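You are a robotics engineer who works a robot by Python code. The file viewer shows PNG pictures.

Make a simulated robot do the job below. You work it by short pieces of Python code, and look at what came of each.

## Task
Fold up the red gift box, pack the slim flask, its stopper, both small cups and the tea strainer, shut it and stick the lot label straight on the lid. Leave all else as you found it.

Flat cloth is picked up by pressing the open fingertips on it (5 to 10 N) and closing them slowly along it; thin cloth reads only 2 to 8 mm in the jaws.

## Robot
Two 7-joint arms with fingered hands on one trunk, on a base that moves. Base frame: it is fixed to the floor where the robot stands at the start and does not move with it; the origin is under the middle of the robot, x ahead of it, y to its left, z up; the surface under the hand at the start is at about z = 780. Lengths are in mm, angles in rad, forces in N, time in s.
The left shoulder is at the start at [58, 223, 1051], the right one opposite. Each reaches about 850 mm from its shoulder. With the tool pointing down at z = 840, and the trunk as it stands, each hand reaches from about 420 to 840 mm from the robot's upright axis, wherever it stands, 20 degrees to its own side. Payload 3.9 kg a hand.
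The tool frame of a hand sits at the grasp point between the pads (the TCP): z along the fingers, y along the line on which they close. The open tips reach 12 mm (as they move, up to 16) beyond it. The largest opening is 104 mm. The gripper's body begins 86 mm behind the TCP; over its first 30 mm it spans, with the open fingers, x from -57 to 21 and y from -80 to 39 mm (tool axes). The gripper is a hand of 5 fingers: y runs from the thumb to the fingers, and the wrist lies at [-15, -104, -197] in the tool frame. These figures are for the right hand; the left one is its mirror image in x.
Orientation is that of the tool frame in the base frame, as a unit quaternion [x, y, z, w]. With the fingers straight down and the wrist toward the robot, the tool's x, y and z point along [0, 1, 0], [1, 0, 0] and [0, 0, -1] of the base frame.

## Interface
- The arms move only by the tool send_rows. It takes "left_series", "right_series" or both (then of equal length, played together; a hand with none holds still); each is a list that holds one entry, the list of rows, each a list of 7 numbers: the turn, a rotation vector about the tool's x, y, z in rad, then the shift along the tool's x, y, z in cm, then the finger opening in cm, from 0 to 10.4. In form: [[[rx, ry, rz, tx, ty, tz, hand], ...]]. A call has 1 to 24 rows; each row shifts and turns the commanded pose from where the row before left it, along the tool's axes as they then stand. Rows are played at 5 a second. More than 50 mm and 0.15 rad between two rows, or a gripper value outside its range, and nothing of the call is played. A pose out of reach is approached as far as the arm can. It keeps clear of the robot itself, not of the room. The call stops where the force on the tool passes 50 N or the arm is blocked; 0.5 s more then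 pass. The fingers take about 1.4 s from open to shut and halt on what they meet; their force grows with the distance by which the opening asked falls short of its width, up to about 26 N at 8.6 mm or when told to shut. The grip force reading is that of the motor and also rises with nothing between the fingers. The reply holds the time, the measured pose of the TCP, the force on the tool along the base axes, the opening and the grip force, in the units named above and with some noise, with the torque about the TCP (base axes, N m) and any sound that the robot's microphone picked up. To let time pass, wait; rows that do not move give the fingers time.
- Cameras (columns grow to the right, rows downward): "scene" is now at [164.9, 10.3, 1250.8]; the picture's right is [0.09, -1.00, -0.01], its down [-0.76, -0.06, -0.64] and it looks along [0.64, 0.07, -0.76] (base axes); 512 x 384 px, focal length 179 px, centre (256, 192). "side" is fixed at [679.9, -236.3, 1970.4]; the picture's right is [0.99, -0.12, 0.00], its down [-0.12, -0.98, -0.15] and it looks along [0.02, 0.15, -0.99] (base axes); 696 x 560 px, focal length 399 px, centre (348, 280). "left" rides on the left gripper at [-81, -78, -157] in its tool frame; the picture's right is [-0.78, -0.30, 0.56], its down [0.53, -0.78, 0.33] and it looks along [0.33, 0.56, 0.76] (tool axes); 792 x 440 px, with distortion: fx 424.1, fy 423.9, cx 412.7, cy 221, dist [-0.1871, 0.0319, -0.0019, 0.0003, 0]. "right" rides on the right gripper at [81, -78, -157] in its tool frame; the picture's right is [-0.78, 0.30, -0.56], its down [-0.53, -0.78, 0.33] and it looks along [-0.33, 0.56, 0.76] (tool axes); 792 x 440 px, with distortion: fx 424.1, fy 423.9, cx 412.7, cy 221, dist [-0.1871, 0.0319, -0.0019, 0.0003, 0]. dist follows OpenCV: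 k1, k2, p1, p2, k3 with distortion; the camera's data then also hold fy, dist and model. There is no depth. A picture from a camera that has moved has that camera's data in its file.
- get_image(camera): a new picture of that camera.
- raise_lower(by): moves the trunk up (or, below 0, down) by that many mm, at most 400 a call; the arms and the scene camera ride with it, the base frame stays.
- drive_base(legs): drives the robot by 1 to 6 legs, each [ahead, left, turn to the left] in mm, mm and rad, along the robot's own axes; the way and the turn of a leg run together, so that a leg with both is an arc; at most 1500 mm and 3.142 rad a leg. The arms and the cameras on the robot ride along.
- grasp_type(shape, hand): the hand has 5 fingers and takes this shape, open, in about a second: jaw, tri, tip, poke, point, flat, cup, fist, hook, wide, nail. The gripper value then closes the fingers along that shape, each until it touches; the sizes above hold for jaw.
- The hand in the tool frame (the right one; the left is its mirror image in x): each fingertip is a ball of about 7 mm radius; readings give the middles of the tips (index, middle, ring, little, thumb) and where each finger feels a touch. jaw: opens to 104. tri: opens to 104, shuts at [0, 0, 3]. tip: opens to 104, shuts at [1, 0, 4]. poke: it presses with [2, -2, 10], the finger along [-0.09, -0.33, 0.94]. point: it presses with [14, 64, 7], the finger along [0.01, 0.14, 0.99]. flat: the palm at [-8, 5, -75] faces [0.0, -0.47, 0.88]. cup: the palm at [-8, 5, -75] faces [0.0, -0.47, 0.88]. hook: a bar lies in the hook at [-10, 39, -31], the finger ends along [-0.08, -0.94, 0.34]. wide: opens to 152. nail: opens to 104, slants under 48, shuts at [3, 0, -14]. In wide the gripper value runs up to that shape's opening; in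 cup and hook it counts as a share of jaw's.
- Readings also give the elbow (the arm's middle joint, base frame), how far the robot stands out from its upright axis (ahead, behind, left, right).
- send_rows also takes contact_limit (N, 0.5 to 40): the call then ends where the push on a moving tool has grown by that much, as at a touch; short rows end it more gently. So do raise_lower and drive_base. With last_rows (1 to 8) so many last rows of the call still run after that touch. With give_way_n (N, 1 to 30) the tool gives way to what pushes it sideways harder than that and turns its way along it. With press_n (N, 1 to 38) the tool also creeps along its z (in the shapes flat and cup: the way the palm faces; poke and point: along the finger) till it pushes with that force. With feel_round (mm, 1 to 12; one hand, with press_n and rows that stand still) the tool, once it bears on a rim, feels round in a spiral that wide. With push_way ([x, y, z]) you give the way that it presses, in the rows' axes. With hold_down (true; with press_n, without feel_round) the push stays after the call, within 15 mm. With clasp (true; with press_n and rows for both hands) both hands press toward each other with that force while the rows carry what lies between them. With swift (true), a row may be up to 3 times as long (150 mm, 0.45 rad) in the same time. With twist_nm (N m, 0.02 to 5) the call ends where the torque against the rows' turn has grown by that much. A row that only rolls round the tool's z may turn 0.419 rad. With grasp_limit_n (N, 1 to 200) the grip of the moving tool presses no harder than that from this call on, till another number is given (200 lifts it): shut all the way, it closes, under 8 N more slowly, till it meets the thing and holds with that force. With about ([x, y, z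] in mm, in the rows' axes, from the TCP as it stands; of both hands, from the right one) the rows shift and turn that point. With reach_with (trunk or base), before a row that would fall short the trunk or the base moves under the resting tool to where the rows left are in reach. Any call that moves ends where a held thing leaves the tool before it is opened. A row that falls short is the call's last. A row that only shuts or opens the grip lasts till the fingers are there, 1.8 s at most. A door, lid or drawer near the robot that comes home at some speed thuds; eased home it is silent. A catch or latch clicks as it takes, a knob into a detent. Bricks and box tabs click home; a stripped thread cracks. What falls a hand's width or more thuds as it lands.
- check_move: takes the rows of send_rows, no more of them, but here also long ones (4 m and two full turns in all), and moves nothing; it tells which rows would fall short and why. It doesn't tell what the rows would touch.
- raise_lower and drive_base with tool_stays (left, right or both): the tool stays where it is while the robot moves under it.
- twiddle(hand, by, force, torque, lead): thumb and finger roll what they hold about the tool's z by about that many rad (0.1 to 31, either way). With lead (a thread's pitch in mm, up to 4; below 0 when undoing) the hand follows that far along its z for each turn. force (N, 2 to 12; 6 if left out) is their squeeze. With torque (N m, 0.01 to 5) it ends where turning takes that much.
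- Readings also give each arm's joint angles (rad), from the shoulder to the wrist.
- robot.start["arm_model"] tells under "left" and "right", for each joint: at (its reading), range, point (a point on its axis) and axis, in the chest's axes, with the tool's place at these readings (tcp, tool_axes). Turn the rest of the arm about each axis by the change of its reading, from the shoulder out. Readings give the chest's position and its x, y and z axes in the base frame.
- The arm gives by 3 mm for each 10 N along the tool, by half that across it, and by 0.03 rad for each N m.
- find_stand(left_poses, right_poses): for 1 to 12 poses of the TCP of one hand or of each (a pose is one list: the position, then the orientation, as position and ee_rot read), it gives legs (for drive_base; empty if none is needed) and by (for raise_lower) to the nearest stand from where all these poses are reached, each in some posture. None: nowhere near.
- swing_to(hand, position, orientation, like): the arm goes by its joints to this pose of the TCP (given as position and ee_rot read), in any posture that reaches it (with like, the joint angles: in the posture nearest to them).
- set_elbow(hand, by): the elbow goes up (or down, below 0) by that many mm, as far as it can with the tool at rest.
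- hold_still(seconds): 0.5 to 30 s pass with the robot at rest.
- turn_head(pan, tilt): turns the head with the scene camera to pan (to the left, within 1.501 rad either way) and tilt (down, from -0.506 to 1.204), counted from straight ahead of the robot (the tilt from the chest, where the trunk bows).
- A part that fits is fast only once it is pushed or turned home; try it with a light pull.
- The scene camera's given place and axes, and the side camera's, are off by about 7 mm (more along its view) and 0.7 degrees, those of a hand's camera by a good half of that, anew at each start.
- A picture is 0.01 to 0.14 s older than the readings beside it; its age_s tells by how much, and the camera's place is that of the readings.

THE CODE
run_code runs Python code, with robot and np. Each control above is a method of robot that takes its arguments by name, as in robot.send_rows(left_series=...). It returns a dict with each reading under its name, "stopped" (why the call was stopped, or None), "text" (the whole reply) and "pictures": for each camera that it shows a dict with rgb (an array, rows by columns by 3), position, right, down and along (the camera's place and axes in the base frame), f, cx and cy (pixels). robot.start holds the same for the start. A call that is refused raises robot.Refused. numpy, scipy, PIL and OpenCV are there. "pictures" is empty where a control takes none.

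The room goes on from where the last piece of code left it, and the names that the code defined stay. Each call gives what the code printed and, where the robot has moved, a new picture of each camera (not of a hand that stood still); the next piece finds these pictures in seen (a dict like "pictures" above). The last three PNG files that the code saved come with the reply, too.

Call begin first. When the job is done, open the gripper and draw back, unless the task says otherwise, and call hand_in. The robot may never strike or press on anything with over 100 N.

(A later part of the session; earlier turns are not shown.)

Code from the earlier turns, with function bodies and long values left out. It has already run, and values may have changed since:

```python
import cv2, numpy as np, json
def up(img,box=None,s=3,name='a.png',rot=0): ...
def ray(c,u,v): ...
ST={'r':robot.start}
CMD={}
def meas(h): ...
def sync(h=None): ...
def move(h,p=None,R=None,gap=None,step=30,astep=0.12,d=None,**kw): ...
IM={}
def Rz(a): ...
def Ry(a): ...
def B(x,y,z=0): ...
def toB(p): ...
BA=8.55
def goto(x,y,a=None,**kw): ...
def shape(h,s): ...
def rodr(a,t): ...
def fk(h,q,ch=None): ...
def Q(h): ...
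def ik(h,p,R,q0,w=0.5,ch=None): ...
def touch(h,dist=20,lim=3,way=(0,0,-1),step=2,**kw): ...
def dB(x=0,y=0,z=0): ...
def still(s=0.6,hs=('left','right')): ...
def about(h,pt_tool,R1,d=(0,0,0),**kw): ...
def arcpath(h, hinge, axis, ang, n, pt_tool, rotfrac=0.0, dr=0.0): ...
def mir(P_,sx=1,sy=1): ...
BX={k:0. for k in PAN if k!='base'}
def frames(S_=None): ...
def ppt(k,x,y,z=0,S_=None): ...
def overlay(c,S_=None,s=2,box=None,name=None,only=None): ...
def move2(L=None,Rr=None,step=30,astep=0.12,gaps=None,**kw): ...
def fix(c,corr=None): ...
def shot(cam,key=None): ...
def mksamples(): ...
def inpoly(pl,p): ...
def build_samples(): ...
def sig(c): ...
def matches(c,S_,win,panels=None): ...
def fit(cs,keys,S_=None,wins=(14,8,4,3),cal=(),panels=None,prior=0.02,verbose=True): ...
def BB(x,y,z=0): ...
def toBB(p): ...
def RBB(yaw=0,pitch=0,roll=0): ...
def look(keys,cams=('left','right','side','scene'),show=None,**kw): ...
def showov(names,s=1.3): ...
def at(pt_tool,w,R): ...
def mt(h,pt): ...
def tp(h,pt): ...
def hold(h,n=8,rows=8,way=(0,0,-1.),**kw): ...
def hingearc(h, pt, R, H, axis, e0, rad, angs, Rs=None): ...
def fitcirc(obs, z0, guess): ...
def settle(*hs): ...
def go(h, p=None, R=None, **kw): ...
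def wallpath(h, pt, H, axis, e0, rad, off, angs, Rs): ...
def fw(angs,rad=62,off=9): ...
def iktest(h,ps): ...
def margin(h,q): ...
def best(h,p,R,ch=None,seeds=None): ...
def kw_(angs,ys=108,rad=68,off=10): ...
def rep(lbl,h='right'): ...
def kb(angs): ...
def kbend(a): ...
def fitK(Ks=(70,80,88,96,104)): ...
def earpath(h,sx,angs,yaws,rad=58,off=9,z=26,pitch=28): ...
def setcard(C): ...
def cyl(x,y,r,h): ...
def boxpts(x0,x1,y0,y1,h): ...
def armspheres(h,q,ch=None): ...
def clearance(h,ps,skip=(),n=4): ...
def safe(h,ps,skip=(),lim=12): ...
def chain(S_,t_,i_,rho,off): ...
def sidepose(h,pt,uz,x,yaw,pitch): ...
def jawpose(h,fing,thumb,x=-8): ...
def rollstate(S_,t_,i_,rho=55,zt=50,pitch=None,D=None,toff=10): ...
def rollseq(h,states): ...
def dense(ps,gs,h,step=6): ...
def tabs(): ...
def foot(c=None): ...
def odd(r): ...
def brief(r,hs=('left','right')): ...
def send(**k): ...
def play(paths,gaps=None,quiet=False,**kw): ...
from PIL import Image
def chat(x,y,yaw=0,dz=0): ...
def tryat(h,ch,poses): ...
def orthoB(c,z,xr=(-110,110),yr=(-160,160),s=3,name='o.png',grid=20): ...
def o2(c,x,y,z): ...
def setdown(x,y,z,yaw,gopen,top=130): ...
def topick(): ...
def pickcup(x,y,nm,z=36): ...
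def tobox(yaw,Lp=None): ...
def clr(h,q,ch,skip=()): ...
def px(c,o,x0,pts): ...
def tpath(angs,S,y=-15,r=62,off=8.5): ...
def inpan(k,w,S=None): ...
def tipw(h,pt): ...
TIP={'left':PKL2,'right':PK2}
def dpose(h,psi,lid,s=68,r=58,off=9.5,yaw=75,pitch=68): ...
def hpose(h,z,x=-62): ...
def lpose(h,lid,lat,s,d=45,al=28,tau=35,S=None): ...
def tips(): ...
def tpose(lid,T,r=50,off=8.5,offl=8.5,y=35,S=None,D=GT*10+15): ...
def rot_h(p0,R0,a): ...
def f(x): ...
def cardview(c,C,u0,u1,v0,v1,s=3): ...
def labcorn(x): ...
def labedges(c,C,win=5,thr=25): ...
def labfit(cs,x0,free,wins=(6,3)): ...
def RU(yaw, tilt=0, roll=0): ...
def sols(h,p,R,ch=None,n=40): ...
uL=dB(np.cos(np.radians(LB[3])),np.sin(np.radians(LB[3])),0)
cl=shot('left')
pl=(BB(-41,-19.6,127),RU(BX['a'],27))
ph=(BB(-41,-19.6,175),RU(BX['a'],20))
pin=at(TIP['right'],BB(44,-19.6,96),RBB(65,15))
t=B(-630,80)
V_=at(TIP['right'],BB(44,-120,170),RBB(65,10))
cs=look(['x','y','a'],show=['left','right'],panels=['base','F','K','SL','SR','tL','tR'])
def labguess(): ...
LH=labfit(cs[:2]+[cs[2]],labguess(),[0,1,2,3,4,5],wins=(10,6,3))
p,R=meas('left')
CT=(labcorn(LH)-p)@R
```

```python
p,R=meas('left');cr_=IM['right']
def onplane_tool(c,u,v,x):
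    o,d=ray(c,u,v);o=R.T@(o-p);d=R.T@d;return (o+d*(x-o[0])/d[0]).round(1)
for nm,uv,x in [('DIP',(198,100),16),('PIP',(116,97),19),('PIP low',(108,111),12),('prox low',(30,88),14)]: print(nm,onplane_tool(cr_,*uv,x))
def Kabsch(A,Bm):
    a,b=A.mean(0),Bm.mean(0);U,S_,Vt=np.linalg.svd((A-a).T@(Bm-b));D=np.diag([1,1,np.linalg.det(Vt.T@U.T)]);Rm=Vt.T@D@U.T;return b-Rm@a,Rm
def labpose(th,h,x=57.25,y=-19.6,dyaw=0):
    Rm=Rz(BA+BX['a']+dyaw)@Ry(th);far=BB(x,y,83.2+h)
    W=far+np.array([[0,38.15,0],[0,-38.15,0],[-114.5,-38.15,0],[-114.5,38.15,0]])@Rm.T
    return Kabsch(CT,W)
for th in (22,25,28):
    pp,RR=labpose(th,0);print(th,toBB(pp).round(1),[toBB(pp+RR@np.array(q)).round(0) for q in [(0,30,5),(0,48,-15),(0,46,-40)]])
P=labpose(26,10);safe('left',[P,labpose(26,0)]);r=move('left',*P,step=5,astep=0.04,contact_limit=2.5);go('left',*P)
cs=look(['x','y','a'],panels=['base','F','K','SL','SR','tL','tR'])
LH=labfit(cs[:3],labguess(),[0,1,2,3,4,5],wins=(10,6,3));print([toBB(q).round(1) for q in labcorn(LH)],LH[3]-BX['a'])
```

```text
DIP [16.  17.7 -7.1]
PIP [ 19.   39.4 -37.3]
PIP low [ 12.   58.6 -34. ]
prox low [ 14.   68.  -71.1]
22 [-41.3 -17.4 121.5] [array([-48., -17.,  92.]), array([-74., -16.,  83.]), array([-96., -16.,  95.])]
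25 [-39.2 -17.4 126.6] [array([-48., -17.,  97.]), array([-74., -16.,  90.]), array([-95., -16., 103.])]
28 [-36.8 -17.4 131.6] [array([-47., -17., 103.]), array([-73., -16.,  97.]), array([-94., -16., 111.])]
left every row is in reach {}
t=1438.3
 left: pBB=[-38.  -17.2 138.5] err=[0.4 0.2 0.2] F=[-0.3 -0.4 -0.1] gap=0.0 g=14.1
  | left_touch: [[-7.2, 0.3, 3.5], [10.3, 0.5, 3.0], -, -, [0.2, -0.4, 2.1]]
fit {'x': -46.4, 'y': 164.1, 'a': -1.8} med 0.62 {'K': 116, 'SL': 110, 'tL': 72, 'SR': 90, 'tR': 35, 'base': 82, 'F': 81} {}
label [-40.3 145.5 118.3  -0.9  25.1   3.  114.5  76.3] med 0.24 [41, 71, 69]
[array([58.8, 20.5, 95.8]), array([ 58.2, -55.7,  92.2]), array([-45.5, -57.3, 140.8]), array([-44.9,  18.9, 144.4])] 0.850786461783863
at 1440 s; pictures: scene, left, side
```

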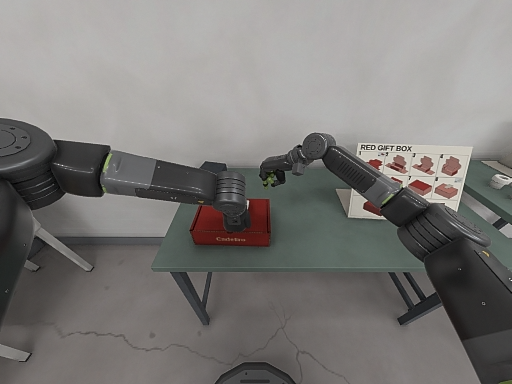

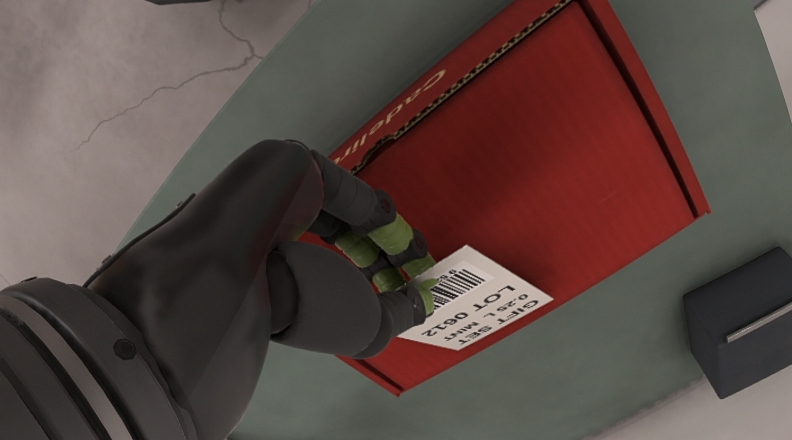

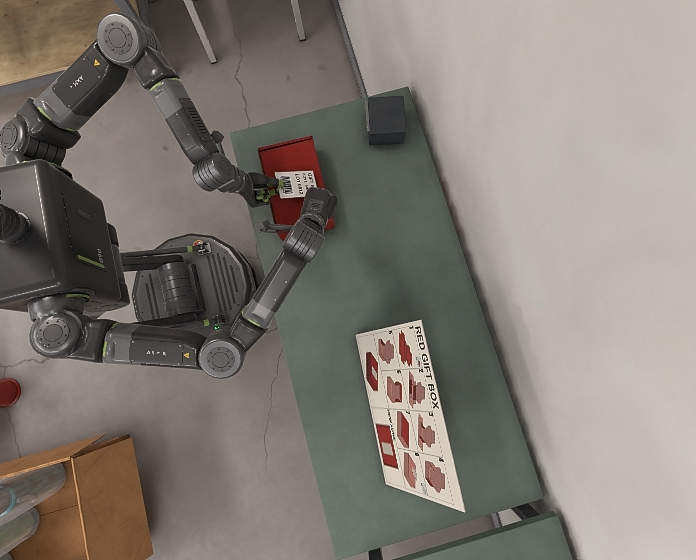

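```python
def measlab(n=2):
    out=[]
    for i in range(n):
        settle('left');cs=[shot(k) for k in ('left','right','side')];L_=labfit(cs,labguess(),[0,1,2,3,4,5],wins=(10,6,3));p,R=meas('left');out.append((labcorn(L_)-p)@R)
    print('corners',[toBB(q).round(1).tolist() for q in labcorn(L_)],'dyaw',round(L_[3]-BX['a'],1));return np.mean(out,0),cs
CT,cs=measlab();print(CT.round(1))
go('left',*labpose(26,6),step=3,astep=0.03)
CT,cs=measlab();print(CT.round(1))
up(cs[1]['rgb'],(20,0,420,330),3,'a.png')
```

```text
label [-40.2 144.4 118.2  -2.   25.2   2.  114.5  76.3] med 0.27 [46, 71, 67]
label [-40.3 144.4 118.2  -2.1  25.1   2.  114.5  76.3] med 0.26 [46, 71, 67]
corners [[59.3, 18.4, 95.1], [57.7, -57.9, 92.7], [-45.9, -57.3, 141.3], [-44.4, 19.0, 143.7]] dyaw -0.3
[[-38.   -5.1 105.8]
 [ 38.2  -3.5 106.3]
 [ 38.9   0.5  -8.1]
 [-37.4  -1.1  -8.6]]
label [-39.6 144.8 115.   -0.5  26.    2.2 114.5  76.3] med 0.27 [35, 71, 66]
label [-39.8 143.5 115.   -1.8  26.2  -0.1 114.5  76.3] med 0.25 [36, 71, 63]
corners [[58.5, 17.8, 89.6], [58.6, -58.5, 89.7], [-44.1, -58.5, 140.4], [-44.2, 17.8, 140.2]] dyaw 0.0
[[-38.9  -5.9 105.9]
 [ 37.3  -3.3 107. ]
 [ 38.9   0.3  -7.4]
 [-37.4  -2.3  -8.6]]
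at 1443 s; pictures: scene, left, side, a.png
```

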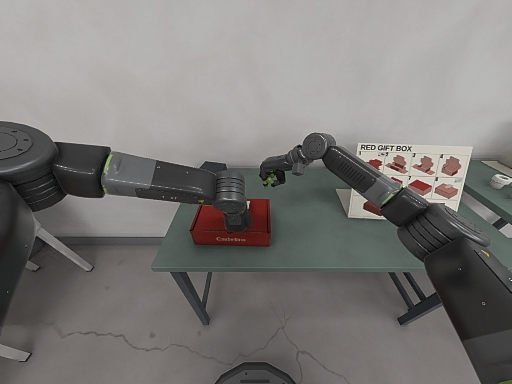

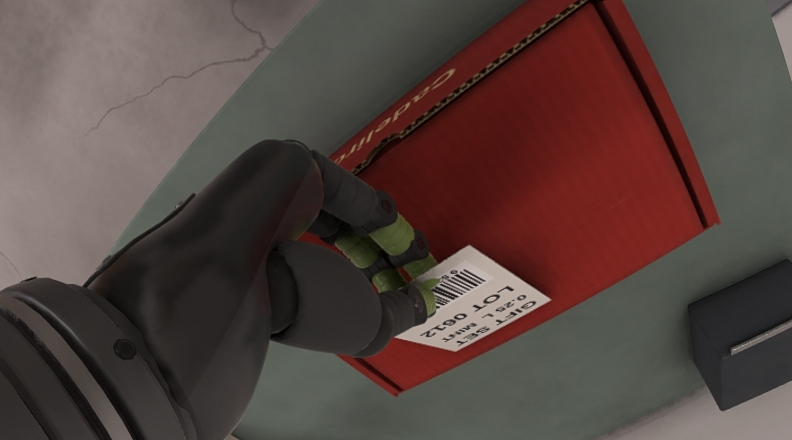

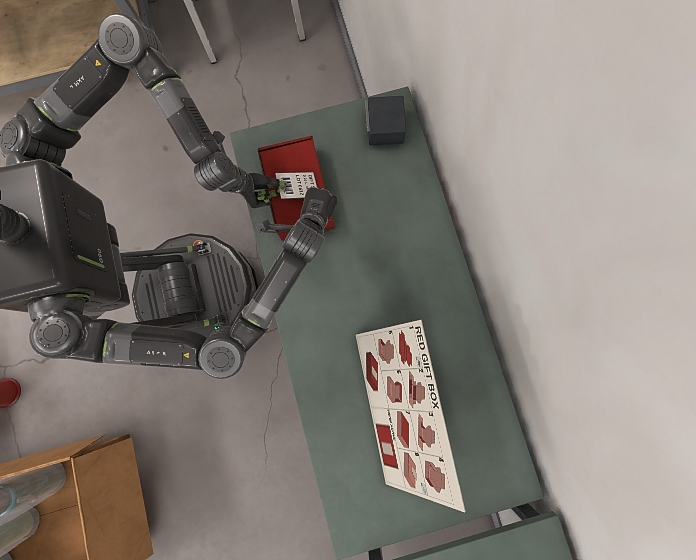

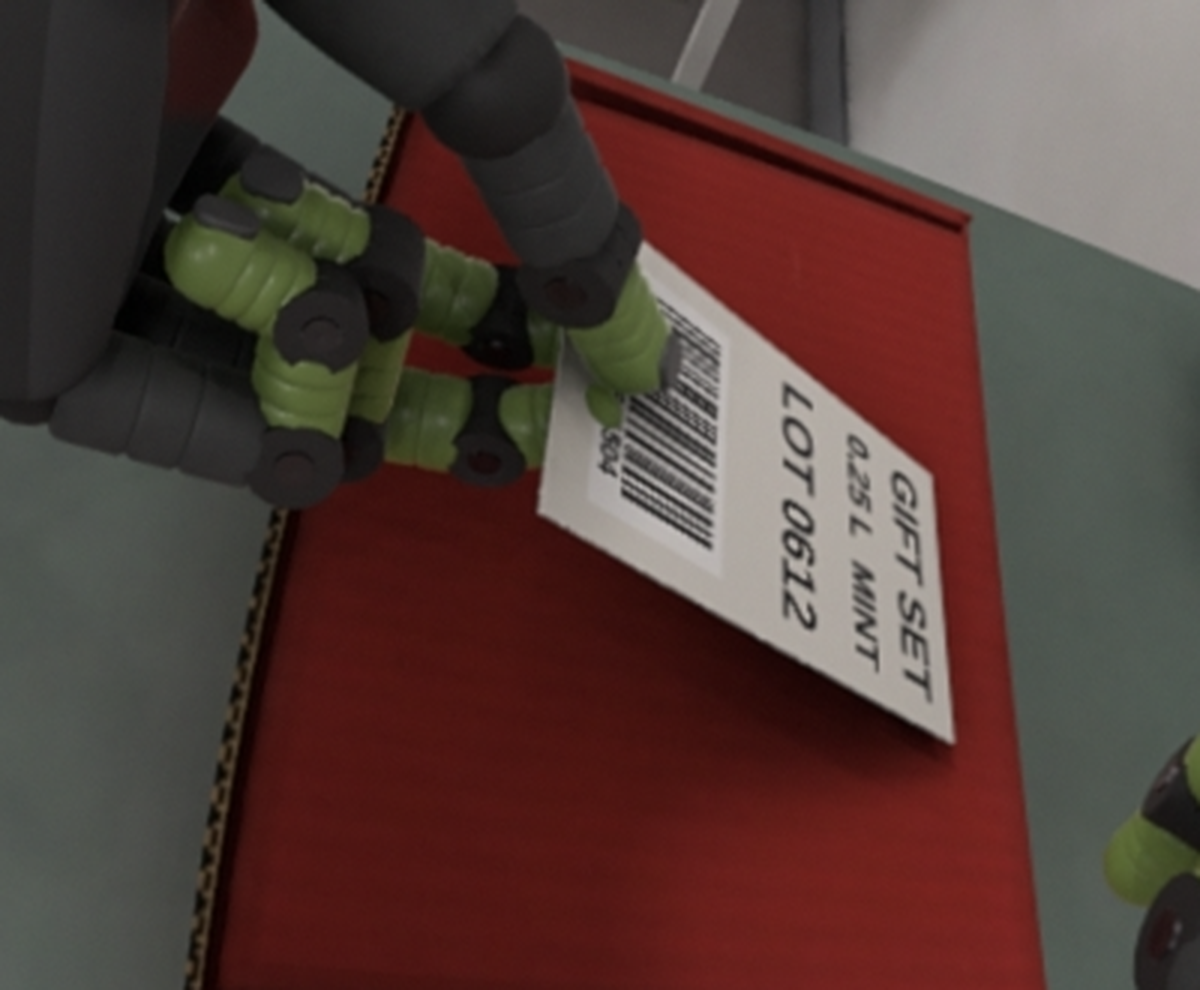

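```python
r=move('left',d=dB(-1.2,0,-8),step=1.3,contact_limit=2.5);rep('edge','left')
CT2,cs=measlab(1);print(CT2.round(1))
RPN=RBB(65,15)
P=at(TIP['right'],BB(45,-19.6,115),RPN);safe('right',[P],lim=25);go('right',*P,step=10)
c=shot('right');up(c['rgb'],(120,60,520,390),3,'a.png')
```

```text
t=1445.3
 left: pBB=[-39.1 -20.  126.8] err=[-0.4 -0.4 -0.7] F=[0.1 0.1 0.8] gap=0.2 g=14.1
  | left_touch: [[-9.1, -0.6, 1.8], [9.6, 0.2, 2.9], -, -, [0.7, 0.3, 3.2]]
edge R [ 0.1 -0.2 -1. ] L [-0.2 -0.1  0.8] [[-8.5, -0.1, 1.8], [9.5, 0.6, 3.2], None, None, [0.4, -0.1, 3.0]]
label [-40.4 144.4 107.7  -1.6  24.9   0.5 114.5  76.3] med 0.27 [60, 71, 64]
corners [[58.5, 18.8, 83.9], [58.4, -57.5, 83.3], [-45.4, -57.7, 131.5], [-45.3, 18.6, 132.1]] dyaw 0.2
[[-37.6  -7.4 105.3]
 [ 38.7  -5.3 106.1]
 [ 39.8   0.7  -8.2]
 [-36.5  -1.4  -9.1]]
right every row is in reach {}
at 1451 s; pictures: scene, right, left, side, a.png
```

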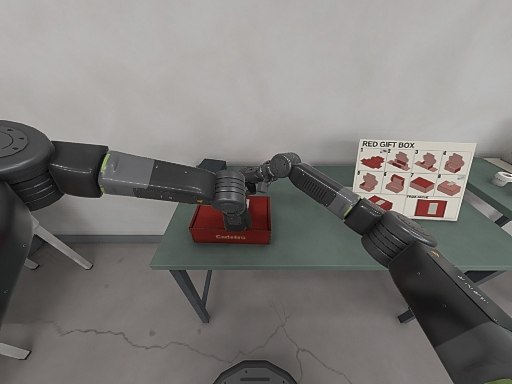

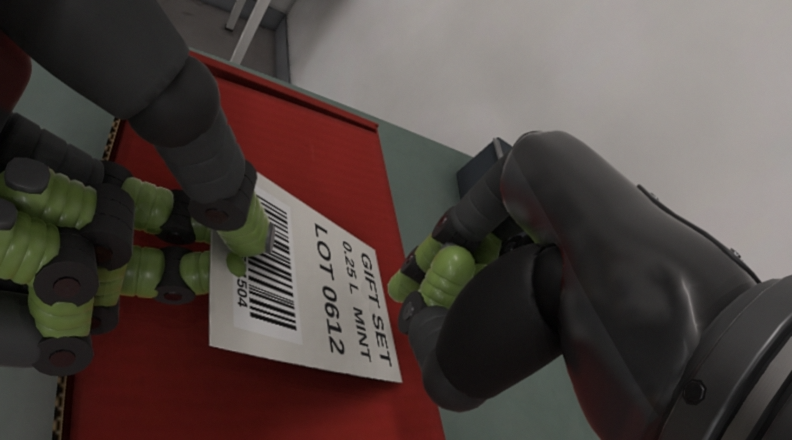

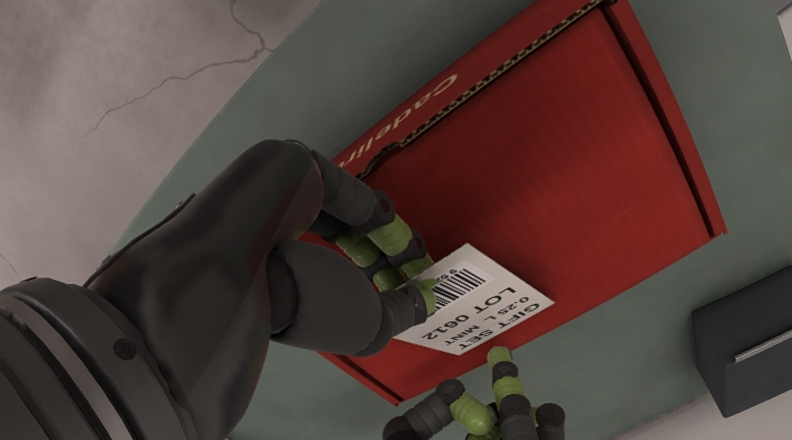

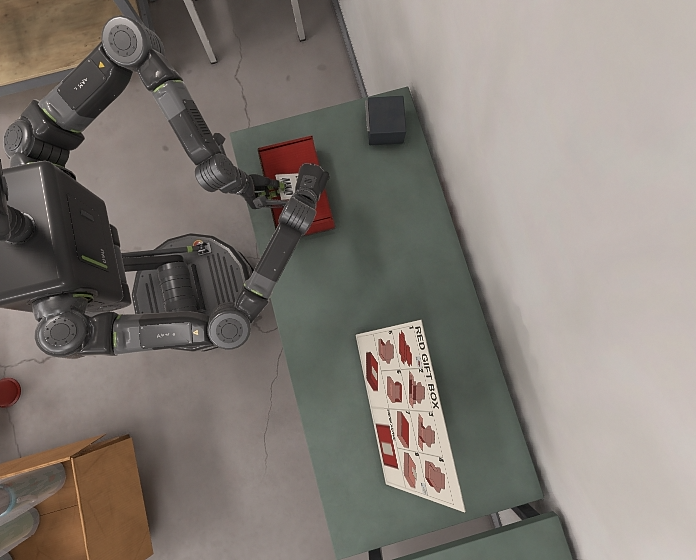

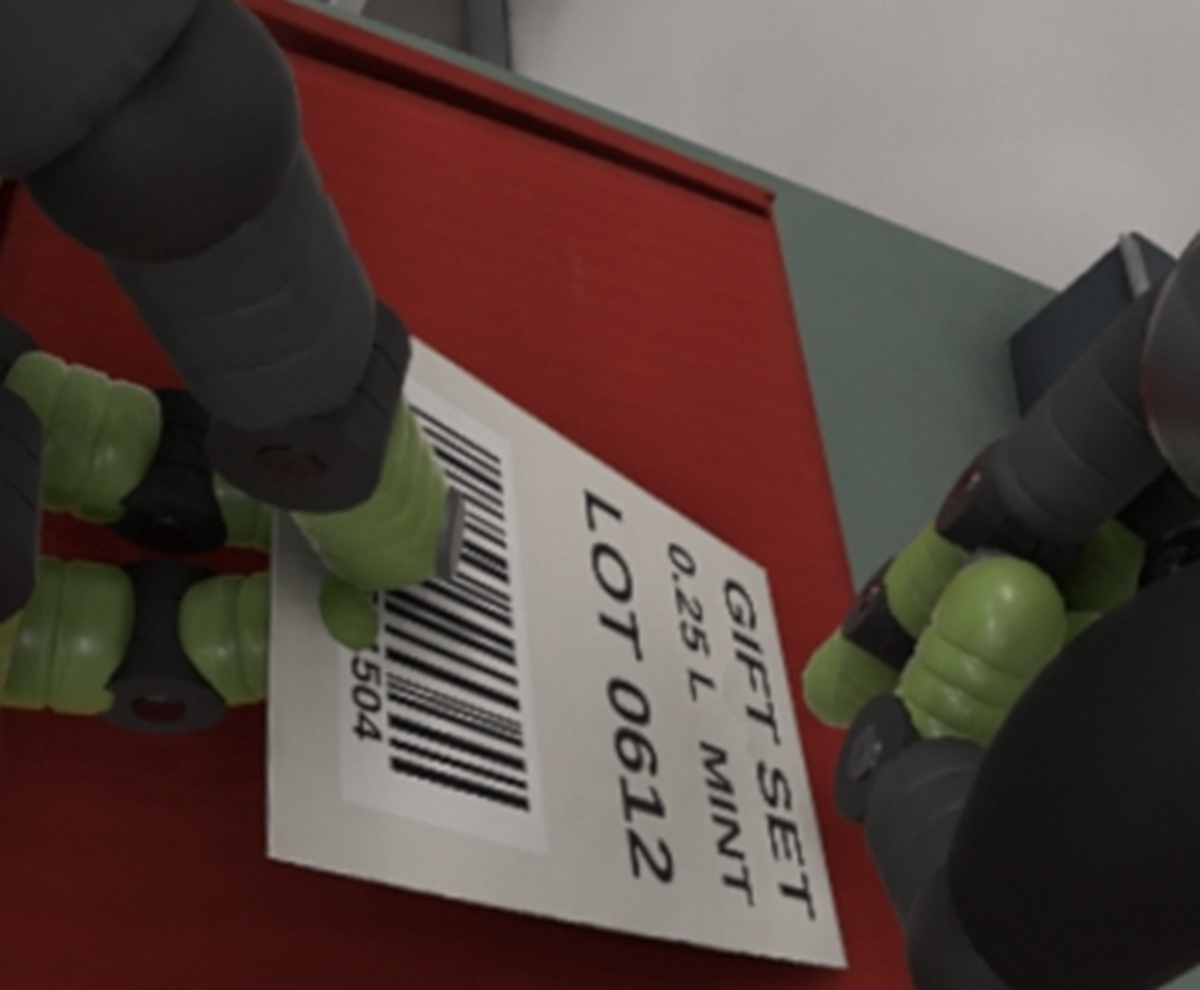

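```python
go('right',*at(TIP['right'],BB(52.5,-19.6,104),RPN),step=4)
r=touch('right',14,2.0,step=1.0);print(tp('right',ST['r']['right_fingertips'][0]))
r=hold('right',3,rows=6);print(tp('right',ST['r']['right_fingertips'][0]))
sync('left');p0,R0=CMD['left']
r=play({'left':[(p0+R0@np.array([0,-d,0]),R0) for d in (0.5,1.5,2.5,3,3)]},{'left':[0.4,0.8,1.0,1.0,1.0]})
rep('open','left');print(ST['r']['left_fingertips'],ST['r'].get('right_touch'))
c=shot('right');up(c['rgb'],(120,60,520,390),3,'a.png')
```

```text
t=1456.4
 right: pBB=[ 53.4 -21.2  96.4] err=[0. 0. 0.] F=[0.5 0.9 1.6] gap=0.0 g=0.1
  | right_touch: [[4.5, 0.6, 8.9], -, -, -, -]
  | stopped in row 13 (right hand): the force on the tool changed by as much as was asked; the commanded pose now lies on the row's line, as far along as 
[ 51.5 -19.7  93.8]
t=1457.7
 right: pBB=[ 53.  -21.4  96.1] err=[0. 0. 0.] F=[0.9 0.8 2.3] gap=0.0 g=0.1
  | right_touch: [[4.5, -0.5, 9.5], -, -, -, -]
[ 51.1 -19.8  93.5]
t=1459.2
 left: pBB=[-39.6 -18.4 129. ] err=[-2.2  0.1 -0.8] F=[-0.3  0.9  0.1] gap=10.0 g=0.1
open R [0.5 1.2 3. ] L [-0.5 -0.3 -0.4] None
[[-8.4, 10.2, 3.5], [9.9, 9.9, 3.5], [25.5, -4.6, -65.7], [36.3, -4.3, -71.2], [0.6, -11.3, 3.3]] [[5.4, 3.7, 11.0], None, None, None, None]
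at 1460 s; pictures: scene, right, left, side, a.png
```

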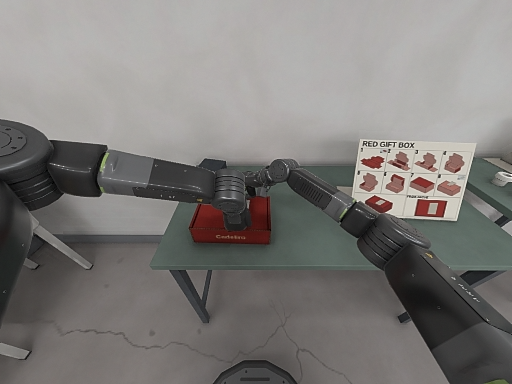

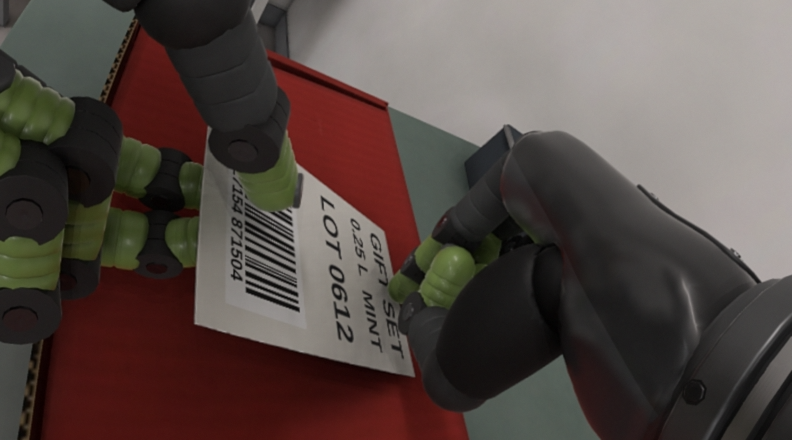

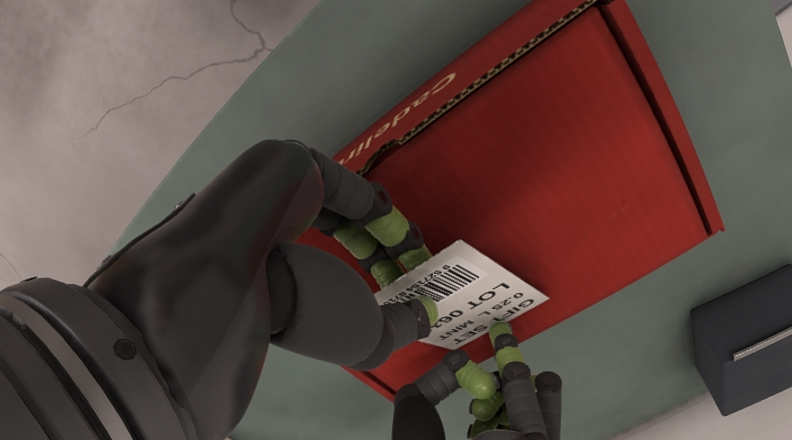

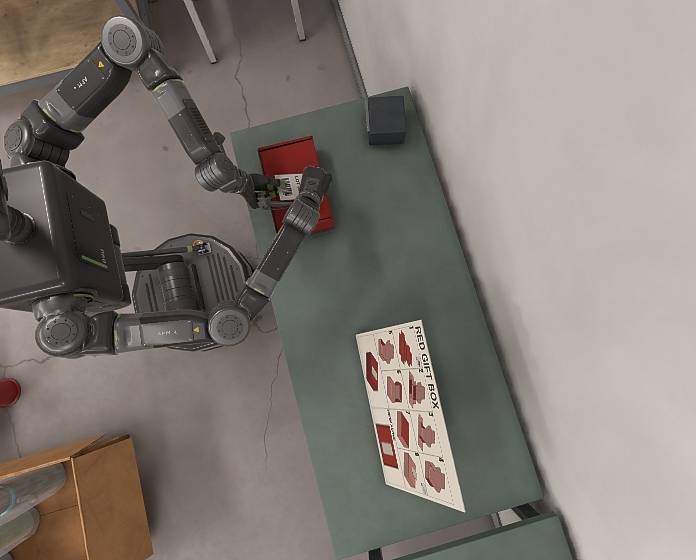

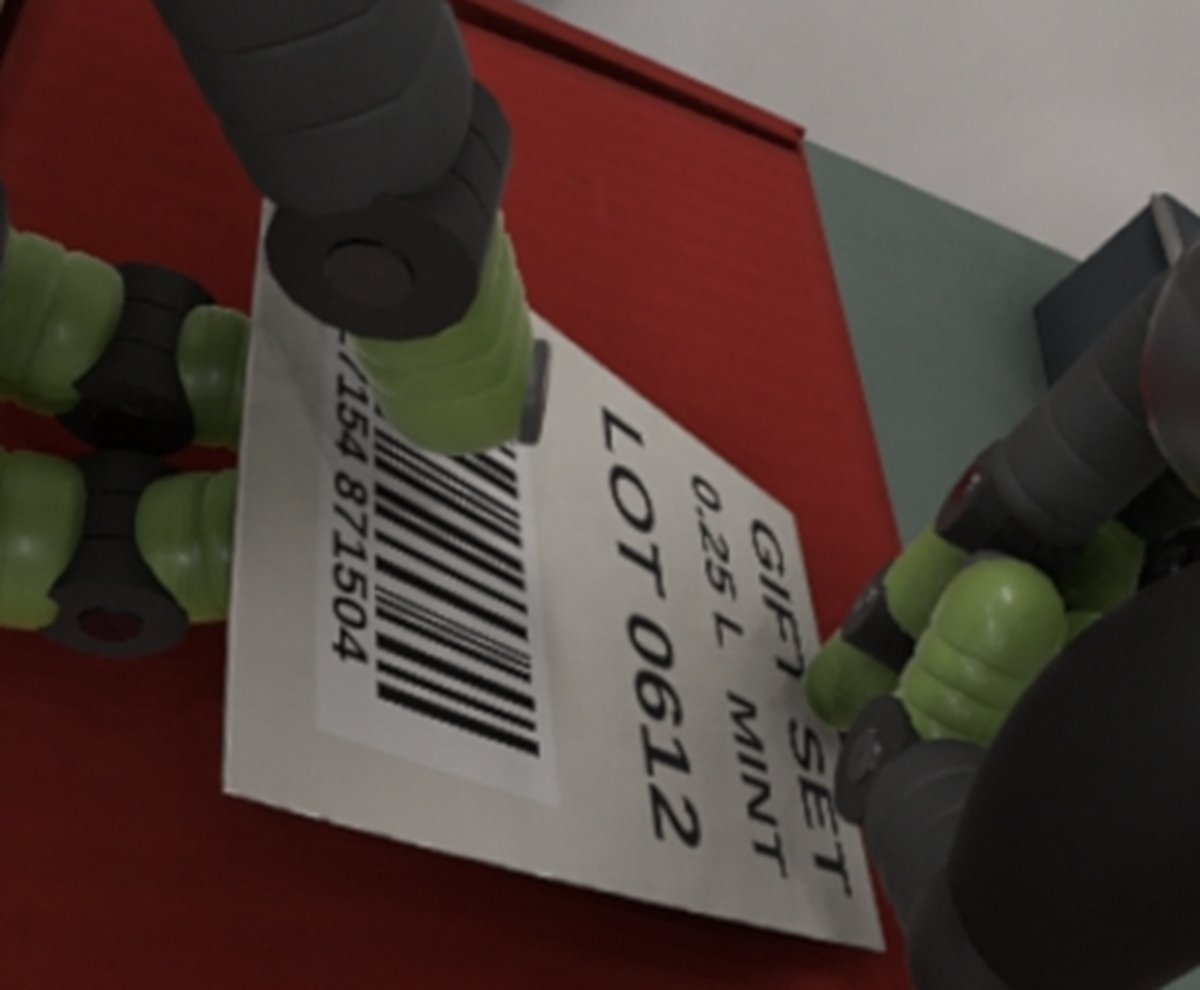

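```python
sync('left')
r=move('left',d=dB(-36,0,-1),step=2,contact_limit=4);rep('out','left')
cs=[shot(k) for k in ('left','right','side')]
g=toB(BB(1,-19.6,82.5));LF=labfit(cs,[*g,BX['a'],0,0,114.5,76.3],[0,1,2,3,4,5],wins=(12,6,3));print([toBB(q).round(1).tolist() for q in labcorn(LF)],LF[3]-BX['a'])
up(cs[1]['rgb'],(60,100,520,440),2.5,'a.png')
```

```text
t=1464.6
 left: pBB=[-74.  -18.7 128.1] err=[1.5 0.8 0.1] F=[ 0.6 -0.2 -0.1] gap=11.1 g=0.0
out R [1.8 0.5 2.1] L [-1.1  0.1  0.4] None
label [-50.8 140.4  81.6  -0.3  -1.   -0.5 114.5  76.3] med 0.36 [47, 76, 36]
[[52.5, 15.9, 82.3], [54.5, -60.4, 83.0], [-60.0, -63.3, 80.9], [-61.9, 12.9, 80.2]] 1.4761996117237364
at 1466 s; pictures: scene, left, side, a.png
```

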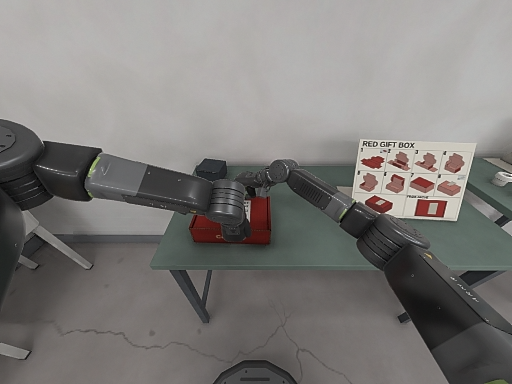

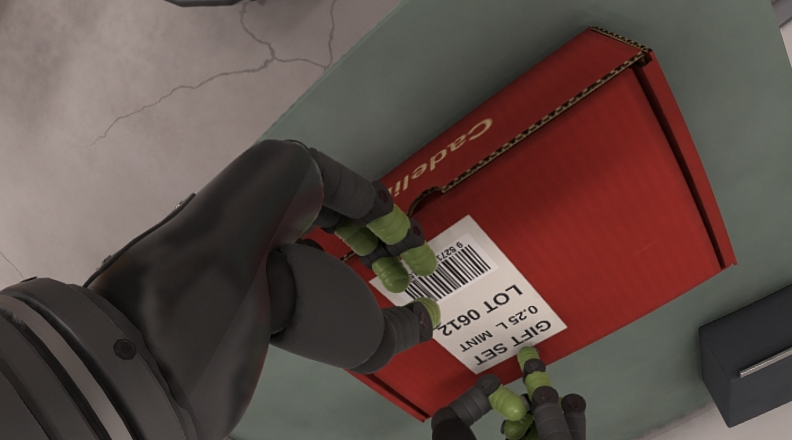

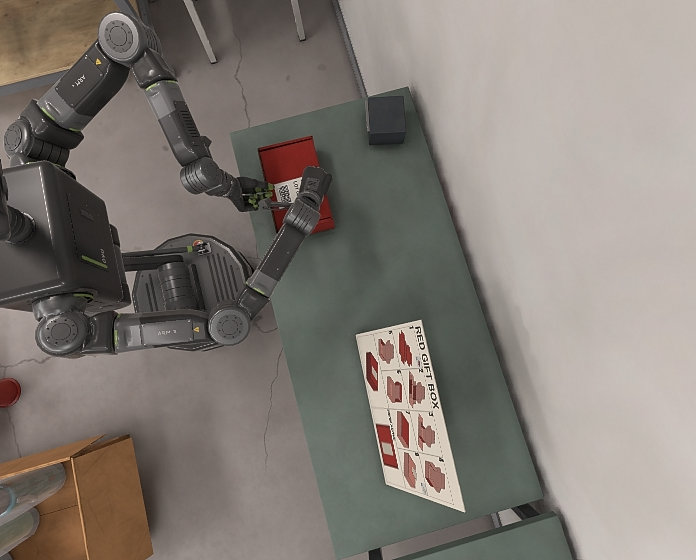

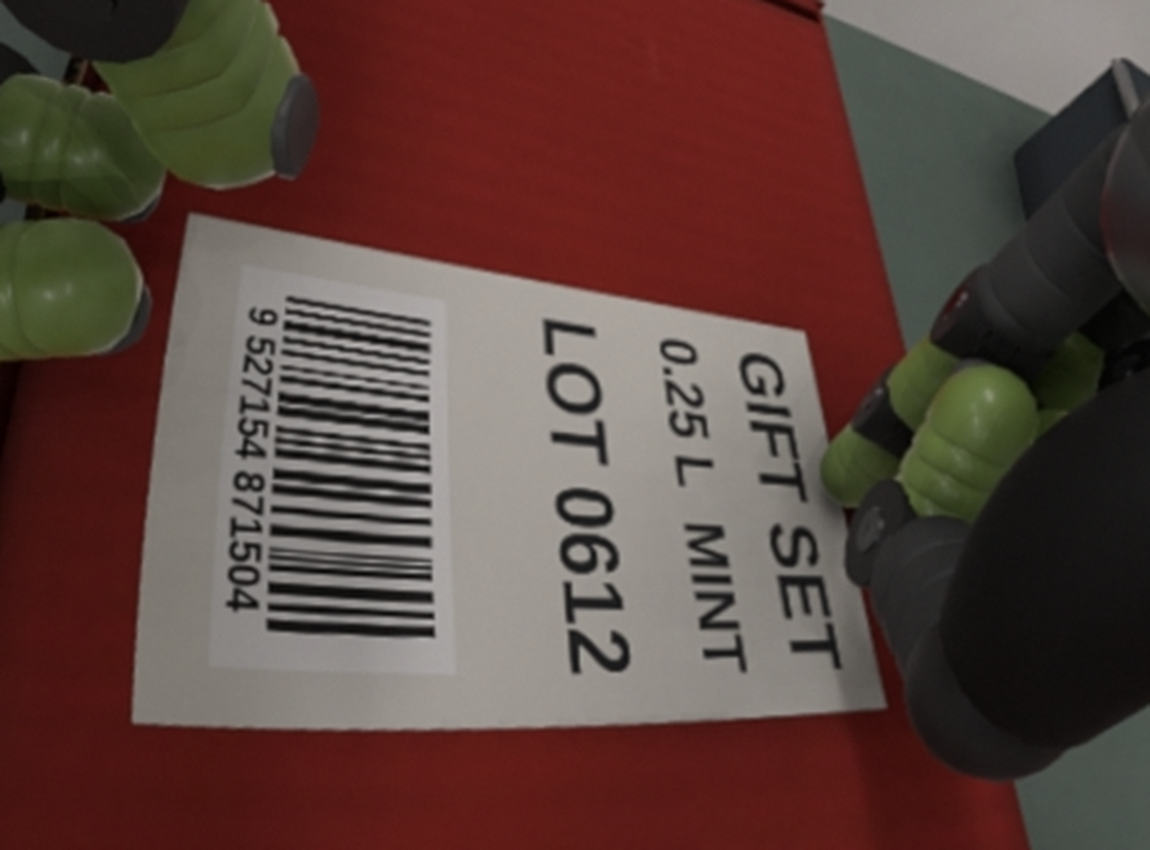

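```python
sync('right');move('right',d=(0,0,20),step=5,quiet=True)
move('left',d=dB(-30,20,50),step=10,quiet=True)
go('right',*at(TIP['right'],BB(60,-90,175),RBB(65,0)),step=12);settle()
cs=look(['x','y','a'],panels=['base','F','K','SL','SR','tL','tR'])
LF=labfit(cs[:3],LF,[0,1,2,3,4,5],wins=(6,3));print([toBB(q).round(1).tolist() for q in labcorn(LF)],LF[3]-BX['a'])
a=orthoB(cs[1],82,xr=(-100,100),yr=(-150,150),s=3,name=None);b=orthoB(cs[0],82,xr=(-100,100),yr=(-150,150),s=3,name=None)
Image.fromarray(np.vstack([a,b])).save('o.png')
```

```text
fit {'x': -47.1, 'y': 163.6, 'a': -1.7} med 0.52 {'K': 139, 'SL': 92, 'tL': 60, 'SR': 64, 'tR': 39, 'base': 76, 'F': 87} {}
label [-54.8 138.7  81.9  -0.6  -1.1  -0.2 114.5  76.3] med 0.43 [65, 83, 49]
[[49.5, 14.0, 82.8], [50.9, -62.3, 83.0], [-63.6, -64.4, 80.9], [-65.0, 11.9, 80.7]] 1.0547377709991625
at 1473 s; pictures: scene, right, left, side, o.png
```

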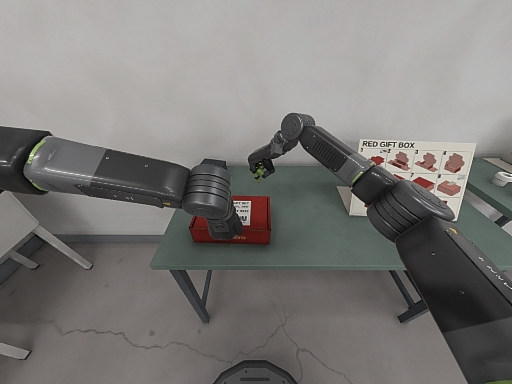

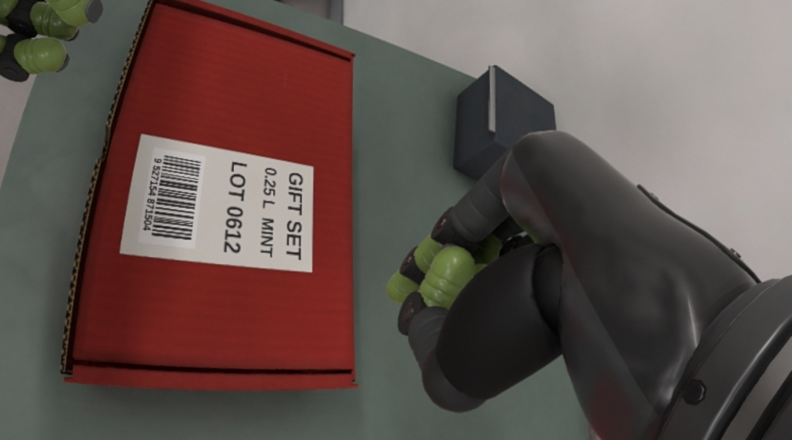

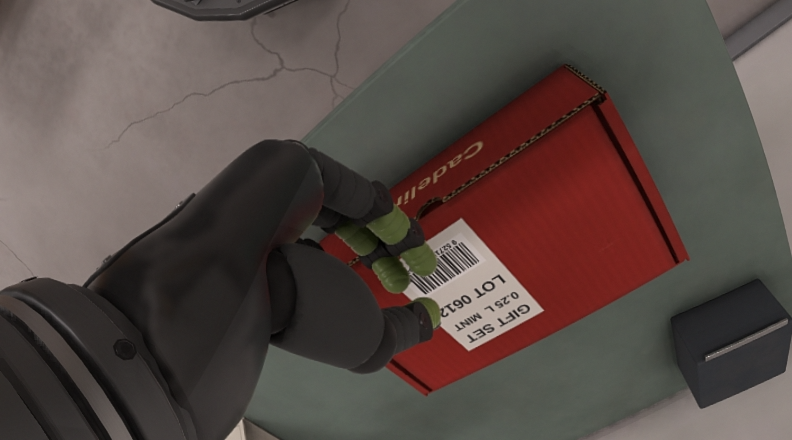

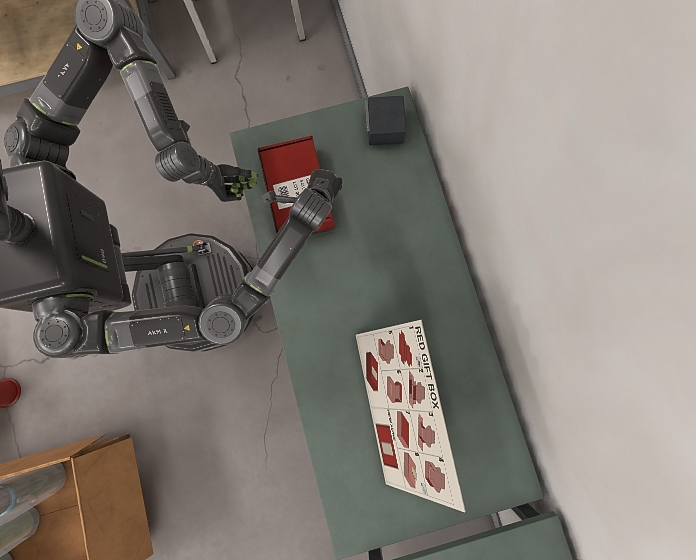

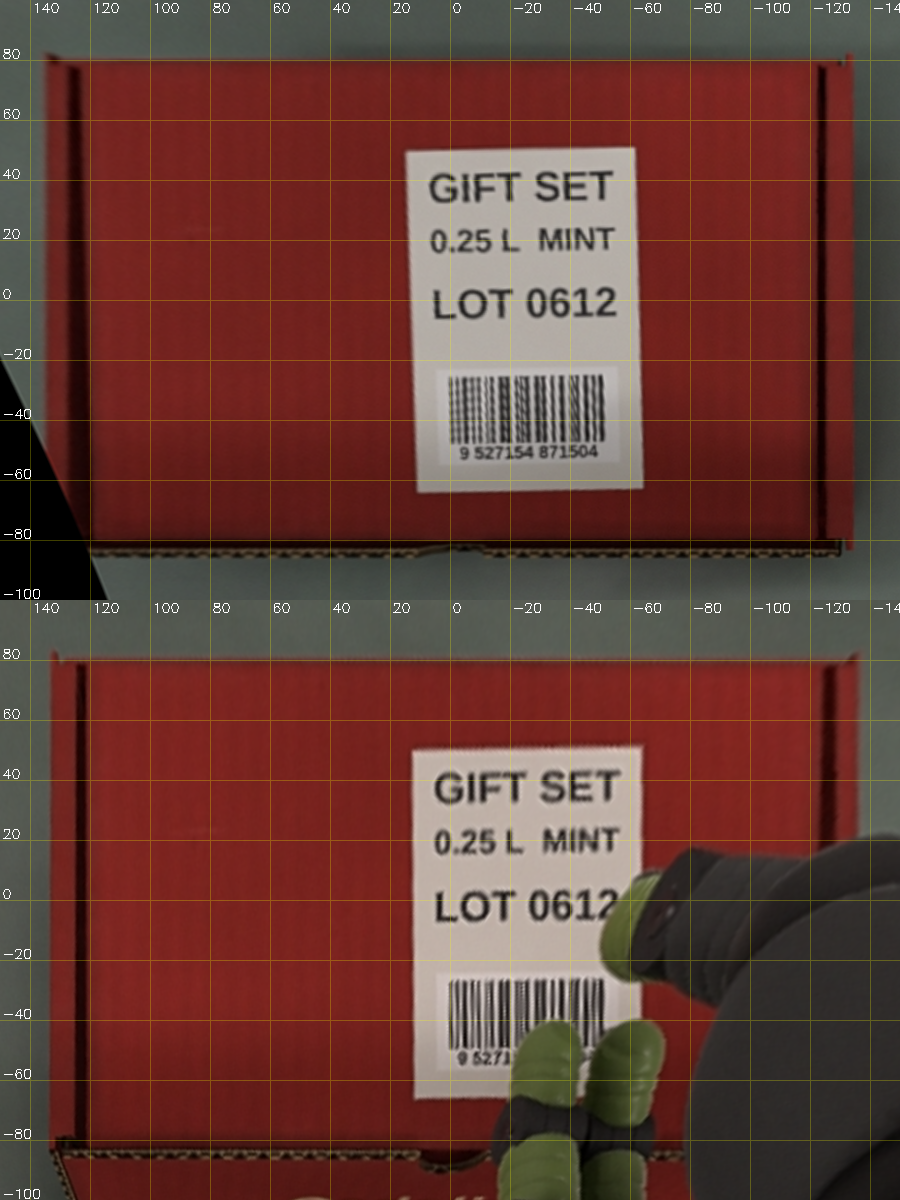

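```python
def labnow(cams=('left','right','side')):
    global LF
    cs=[shot(k) for k in cams];LF=labfit(cs,LF,[0,1,2,3,4,5],wins=(10,6,3));C=np.array([toBB(q) for q in labcorn(LF)])
    print('  centre',C.mean(0).round(1),'yaw',round(LF[3]-BX['a'],1));return cs
for i in range(2):
    robot.hold_still(seconds=3);labnow();
```

```text
label [-54.5 138.9  81.6  -0.4  -0.7  -0.1 114.5  76.3] med 0.49 [65, 88, 50]
  centre [ -6.7 -25.   81.6] yaw 1.2
label [-54.5 138.9  81.6  -0.4  -0.7  -0.1 114.5  76.3] med 0.49 [65, 88, 50]
  centre [ -6.7 -25.   81.6] yaw 1.2
at 1479 s; pictures: scene, side
```

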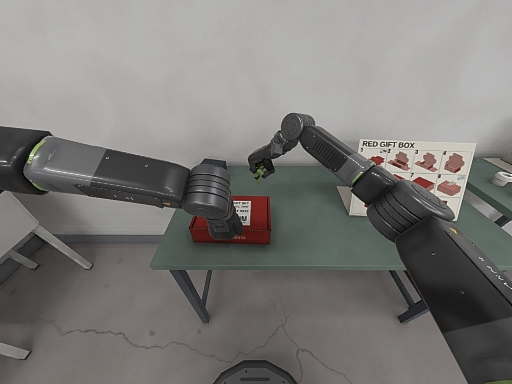

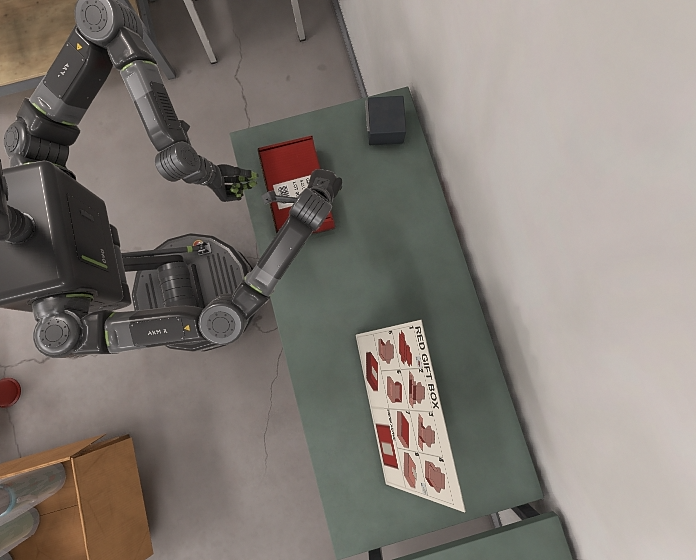

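```python
RN=RBB(65,18)
TIP['right']=np.array([2.2,0.8,3.2])
go('right',*at(TIP['right'],BB(-9,-74,100),RN),step=10)
r=touch('right',16,2.0,step=1.0);sync('right');t0=tp('right',TIP['right']);print(t0)
r=move('right',d=dB(0,-61.5-t0[1],-0.3),step=1.2,contact_limit=4);print(tp('right',TIP['right']))
cs=labnow(('left','right'))
up(cs[1]['rgb'],(250,180,520,400),4,'a.png')
```

```text
t=1485.5
 right: pBB=[ -4.9 -76.5  91.8] err=[0. 0. 0.] F=[-0.7  0.5  1.1] gap=0.0 g=0.0
  | right_touch: [[3.5, 3.8, 11.0], -, -, -, -]
  | stopped in row 15 (right hand): the force on the tool changed by as much as was asked; the commanded pose now lies on the row's line, as far along as 
[ -6.1 -74.   89. ]
t=1488.0
 right: pBB=[ -5.8 -63.8  91.3] err=[-0.5  0.2 -0.2] F=[-0.1 -1.   0.3] gap=0.0 g=0.0
  | right_touch: [[3.8, 2.4, 10.9], -, -, -, -]
[ -7.  -61.3  88.5]
label [-52.  145.9  78.7  -1.   -0.8  -1.1 114.5  76.3] med 0.17 [65, 22]
  centre [ -4.5 -17.9  78.7] yaw 0.7
at 1488 s; pictures: scene, right, side, a.png
```

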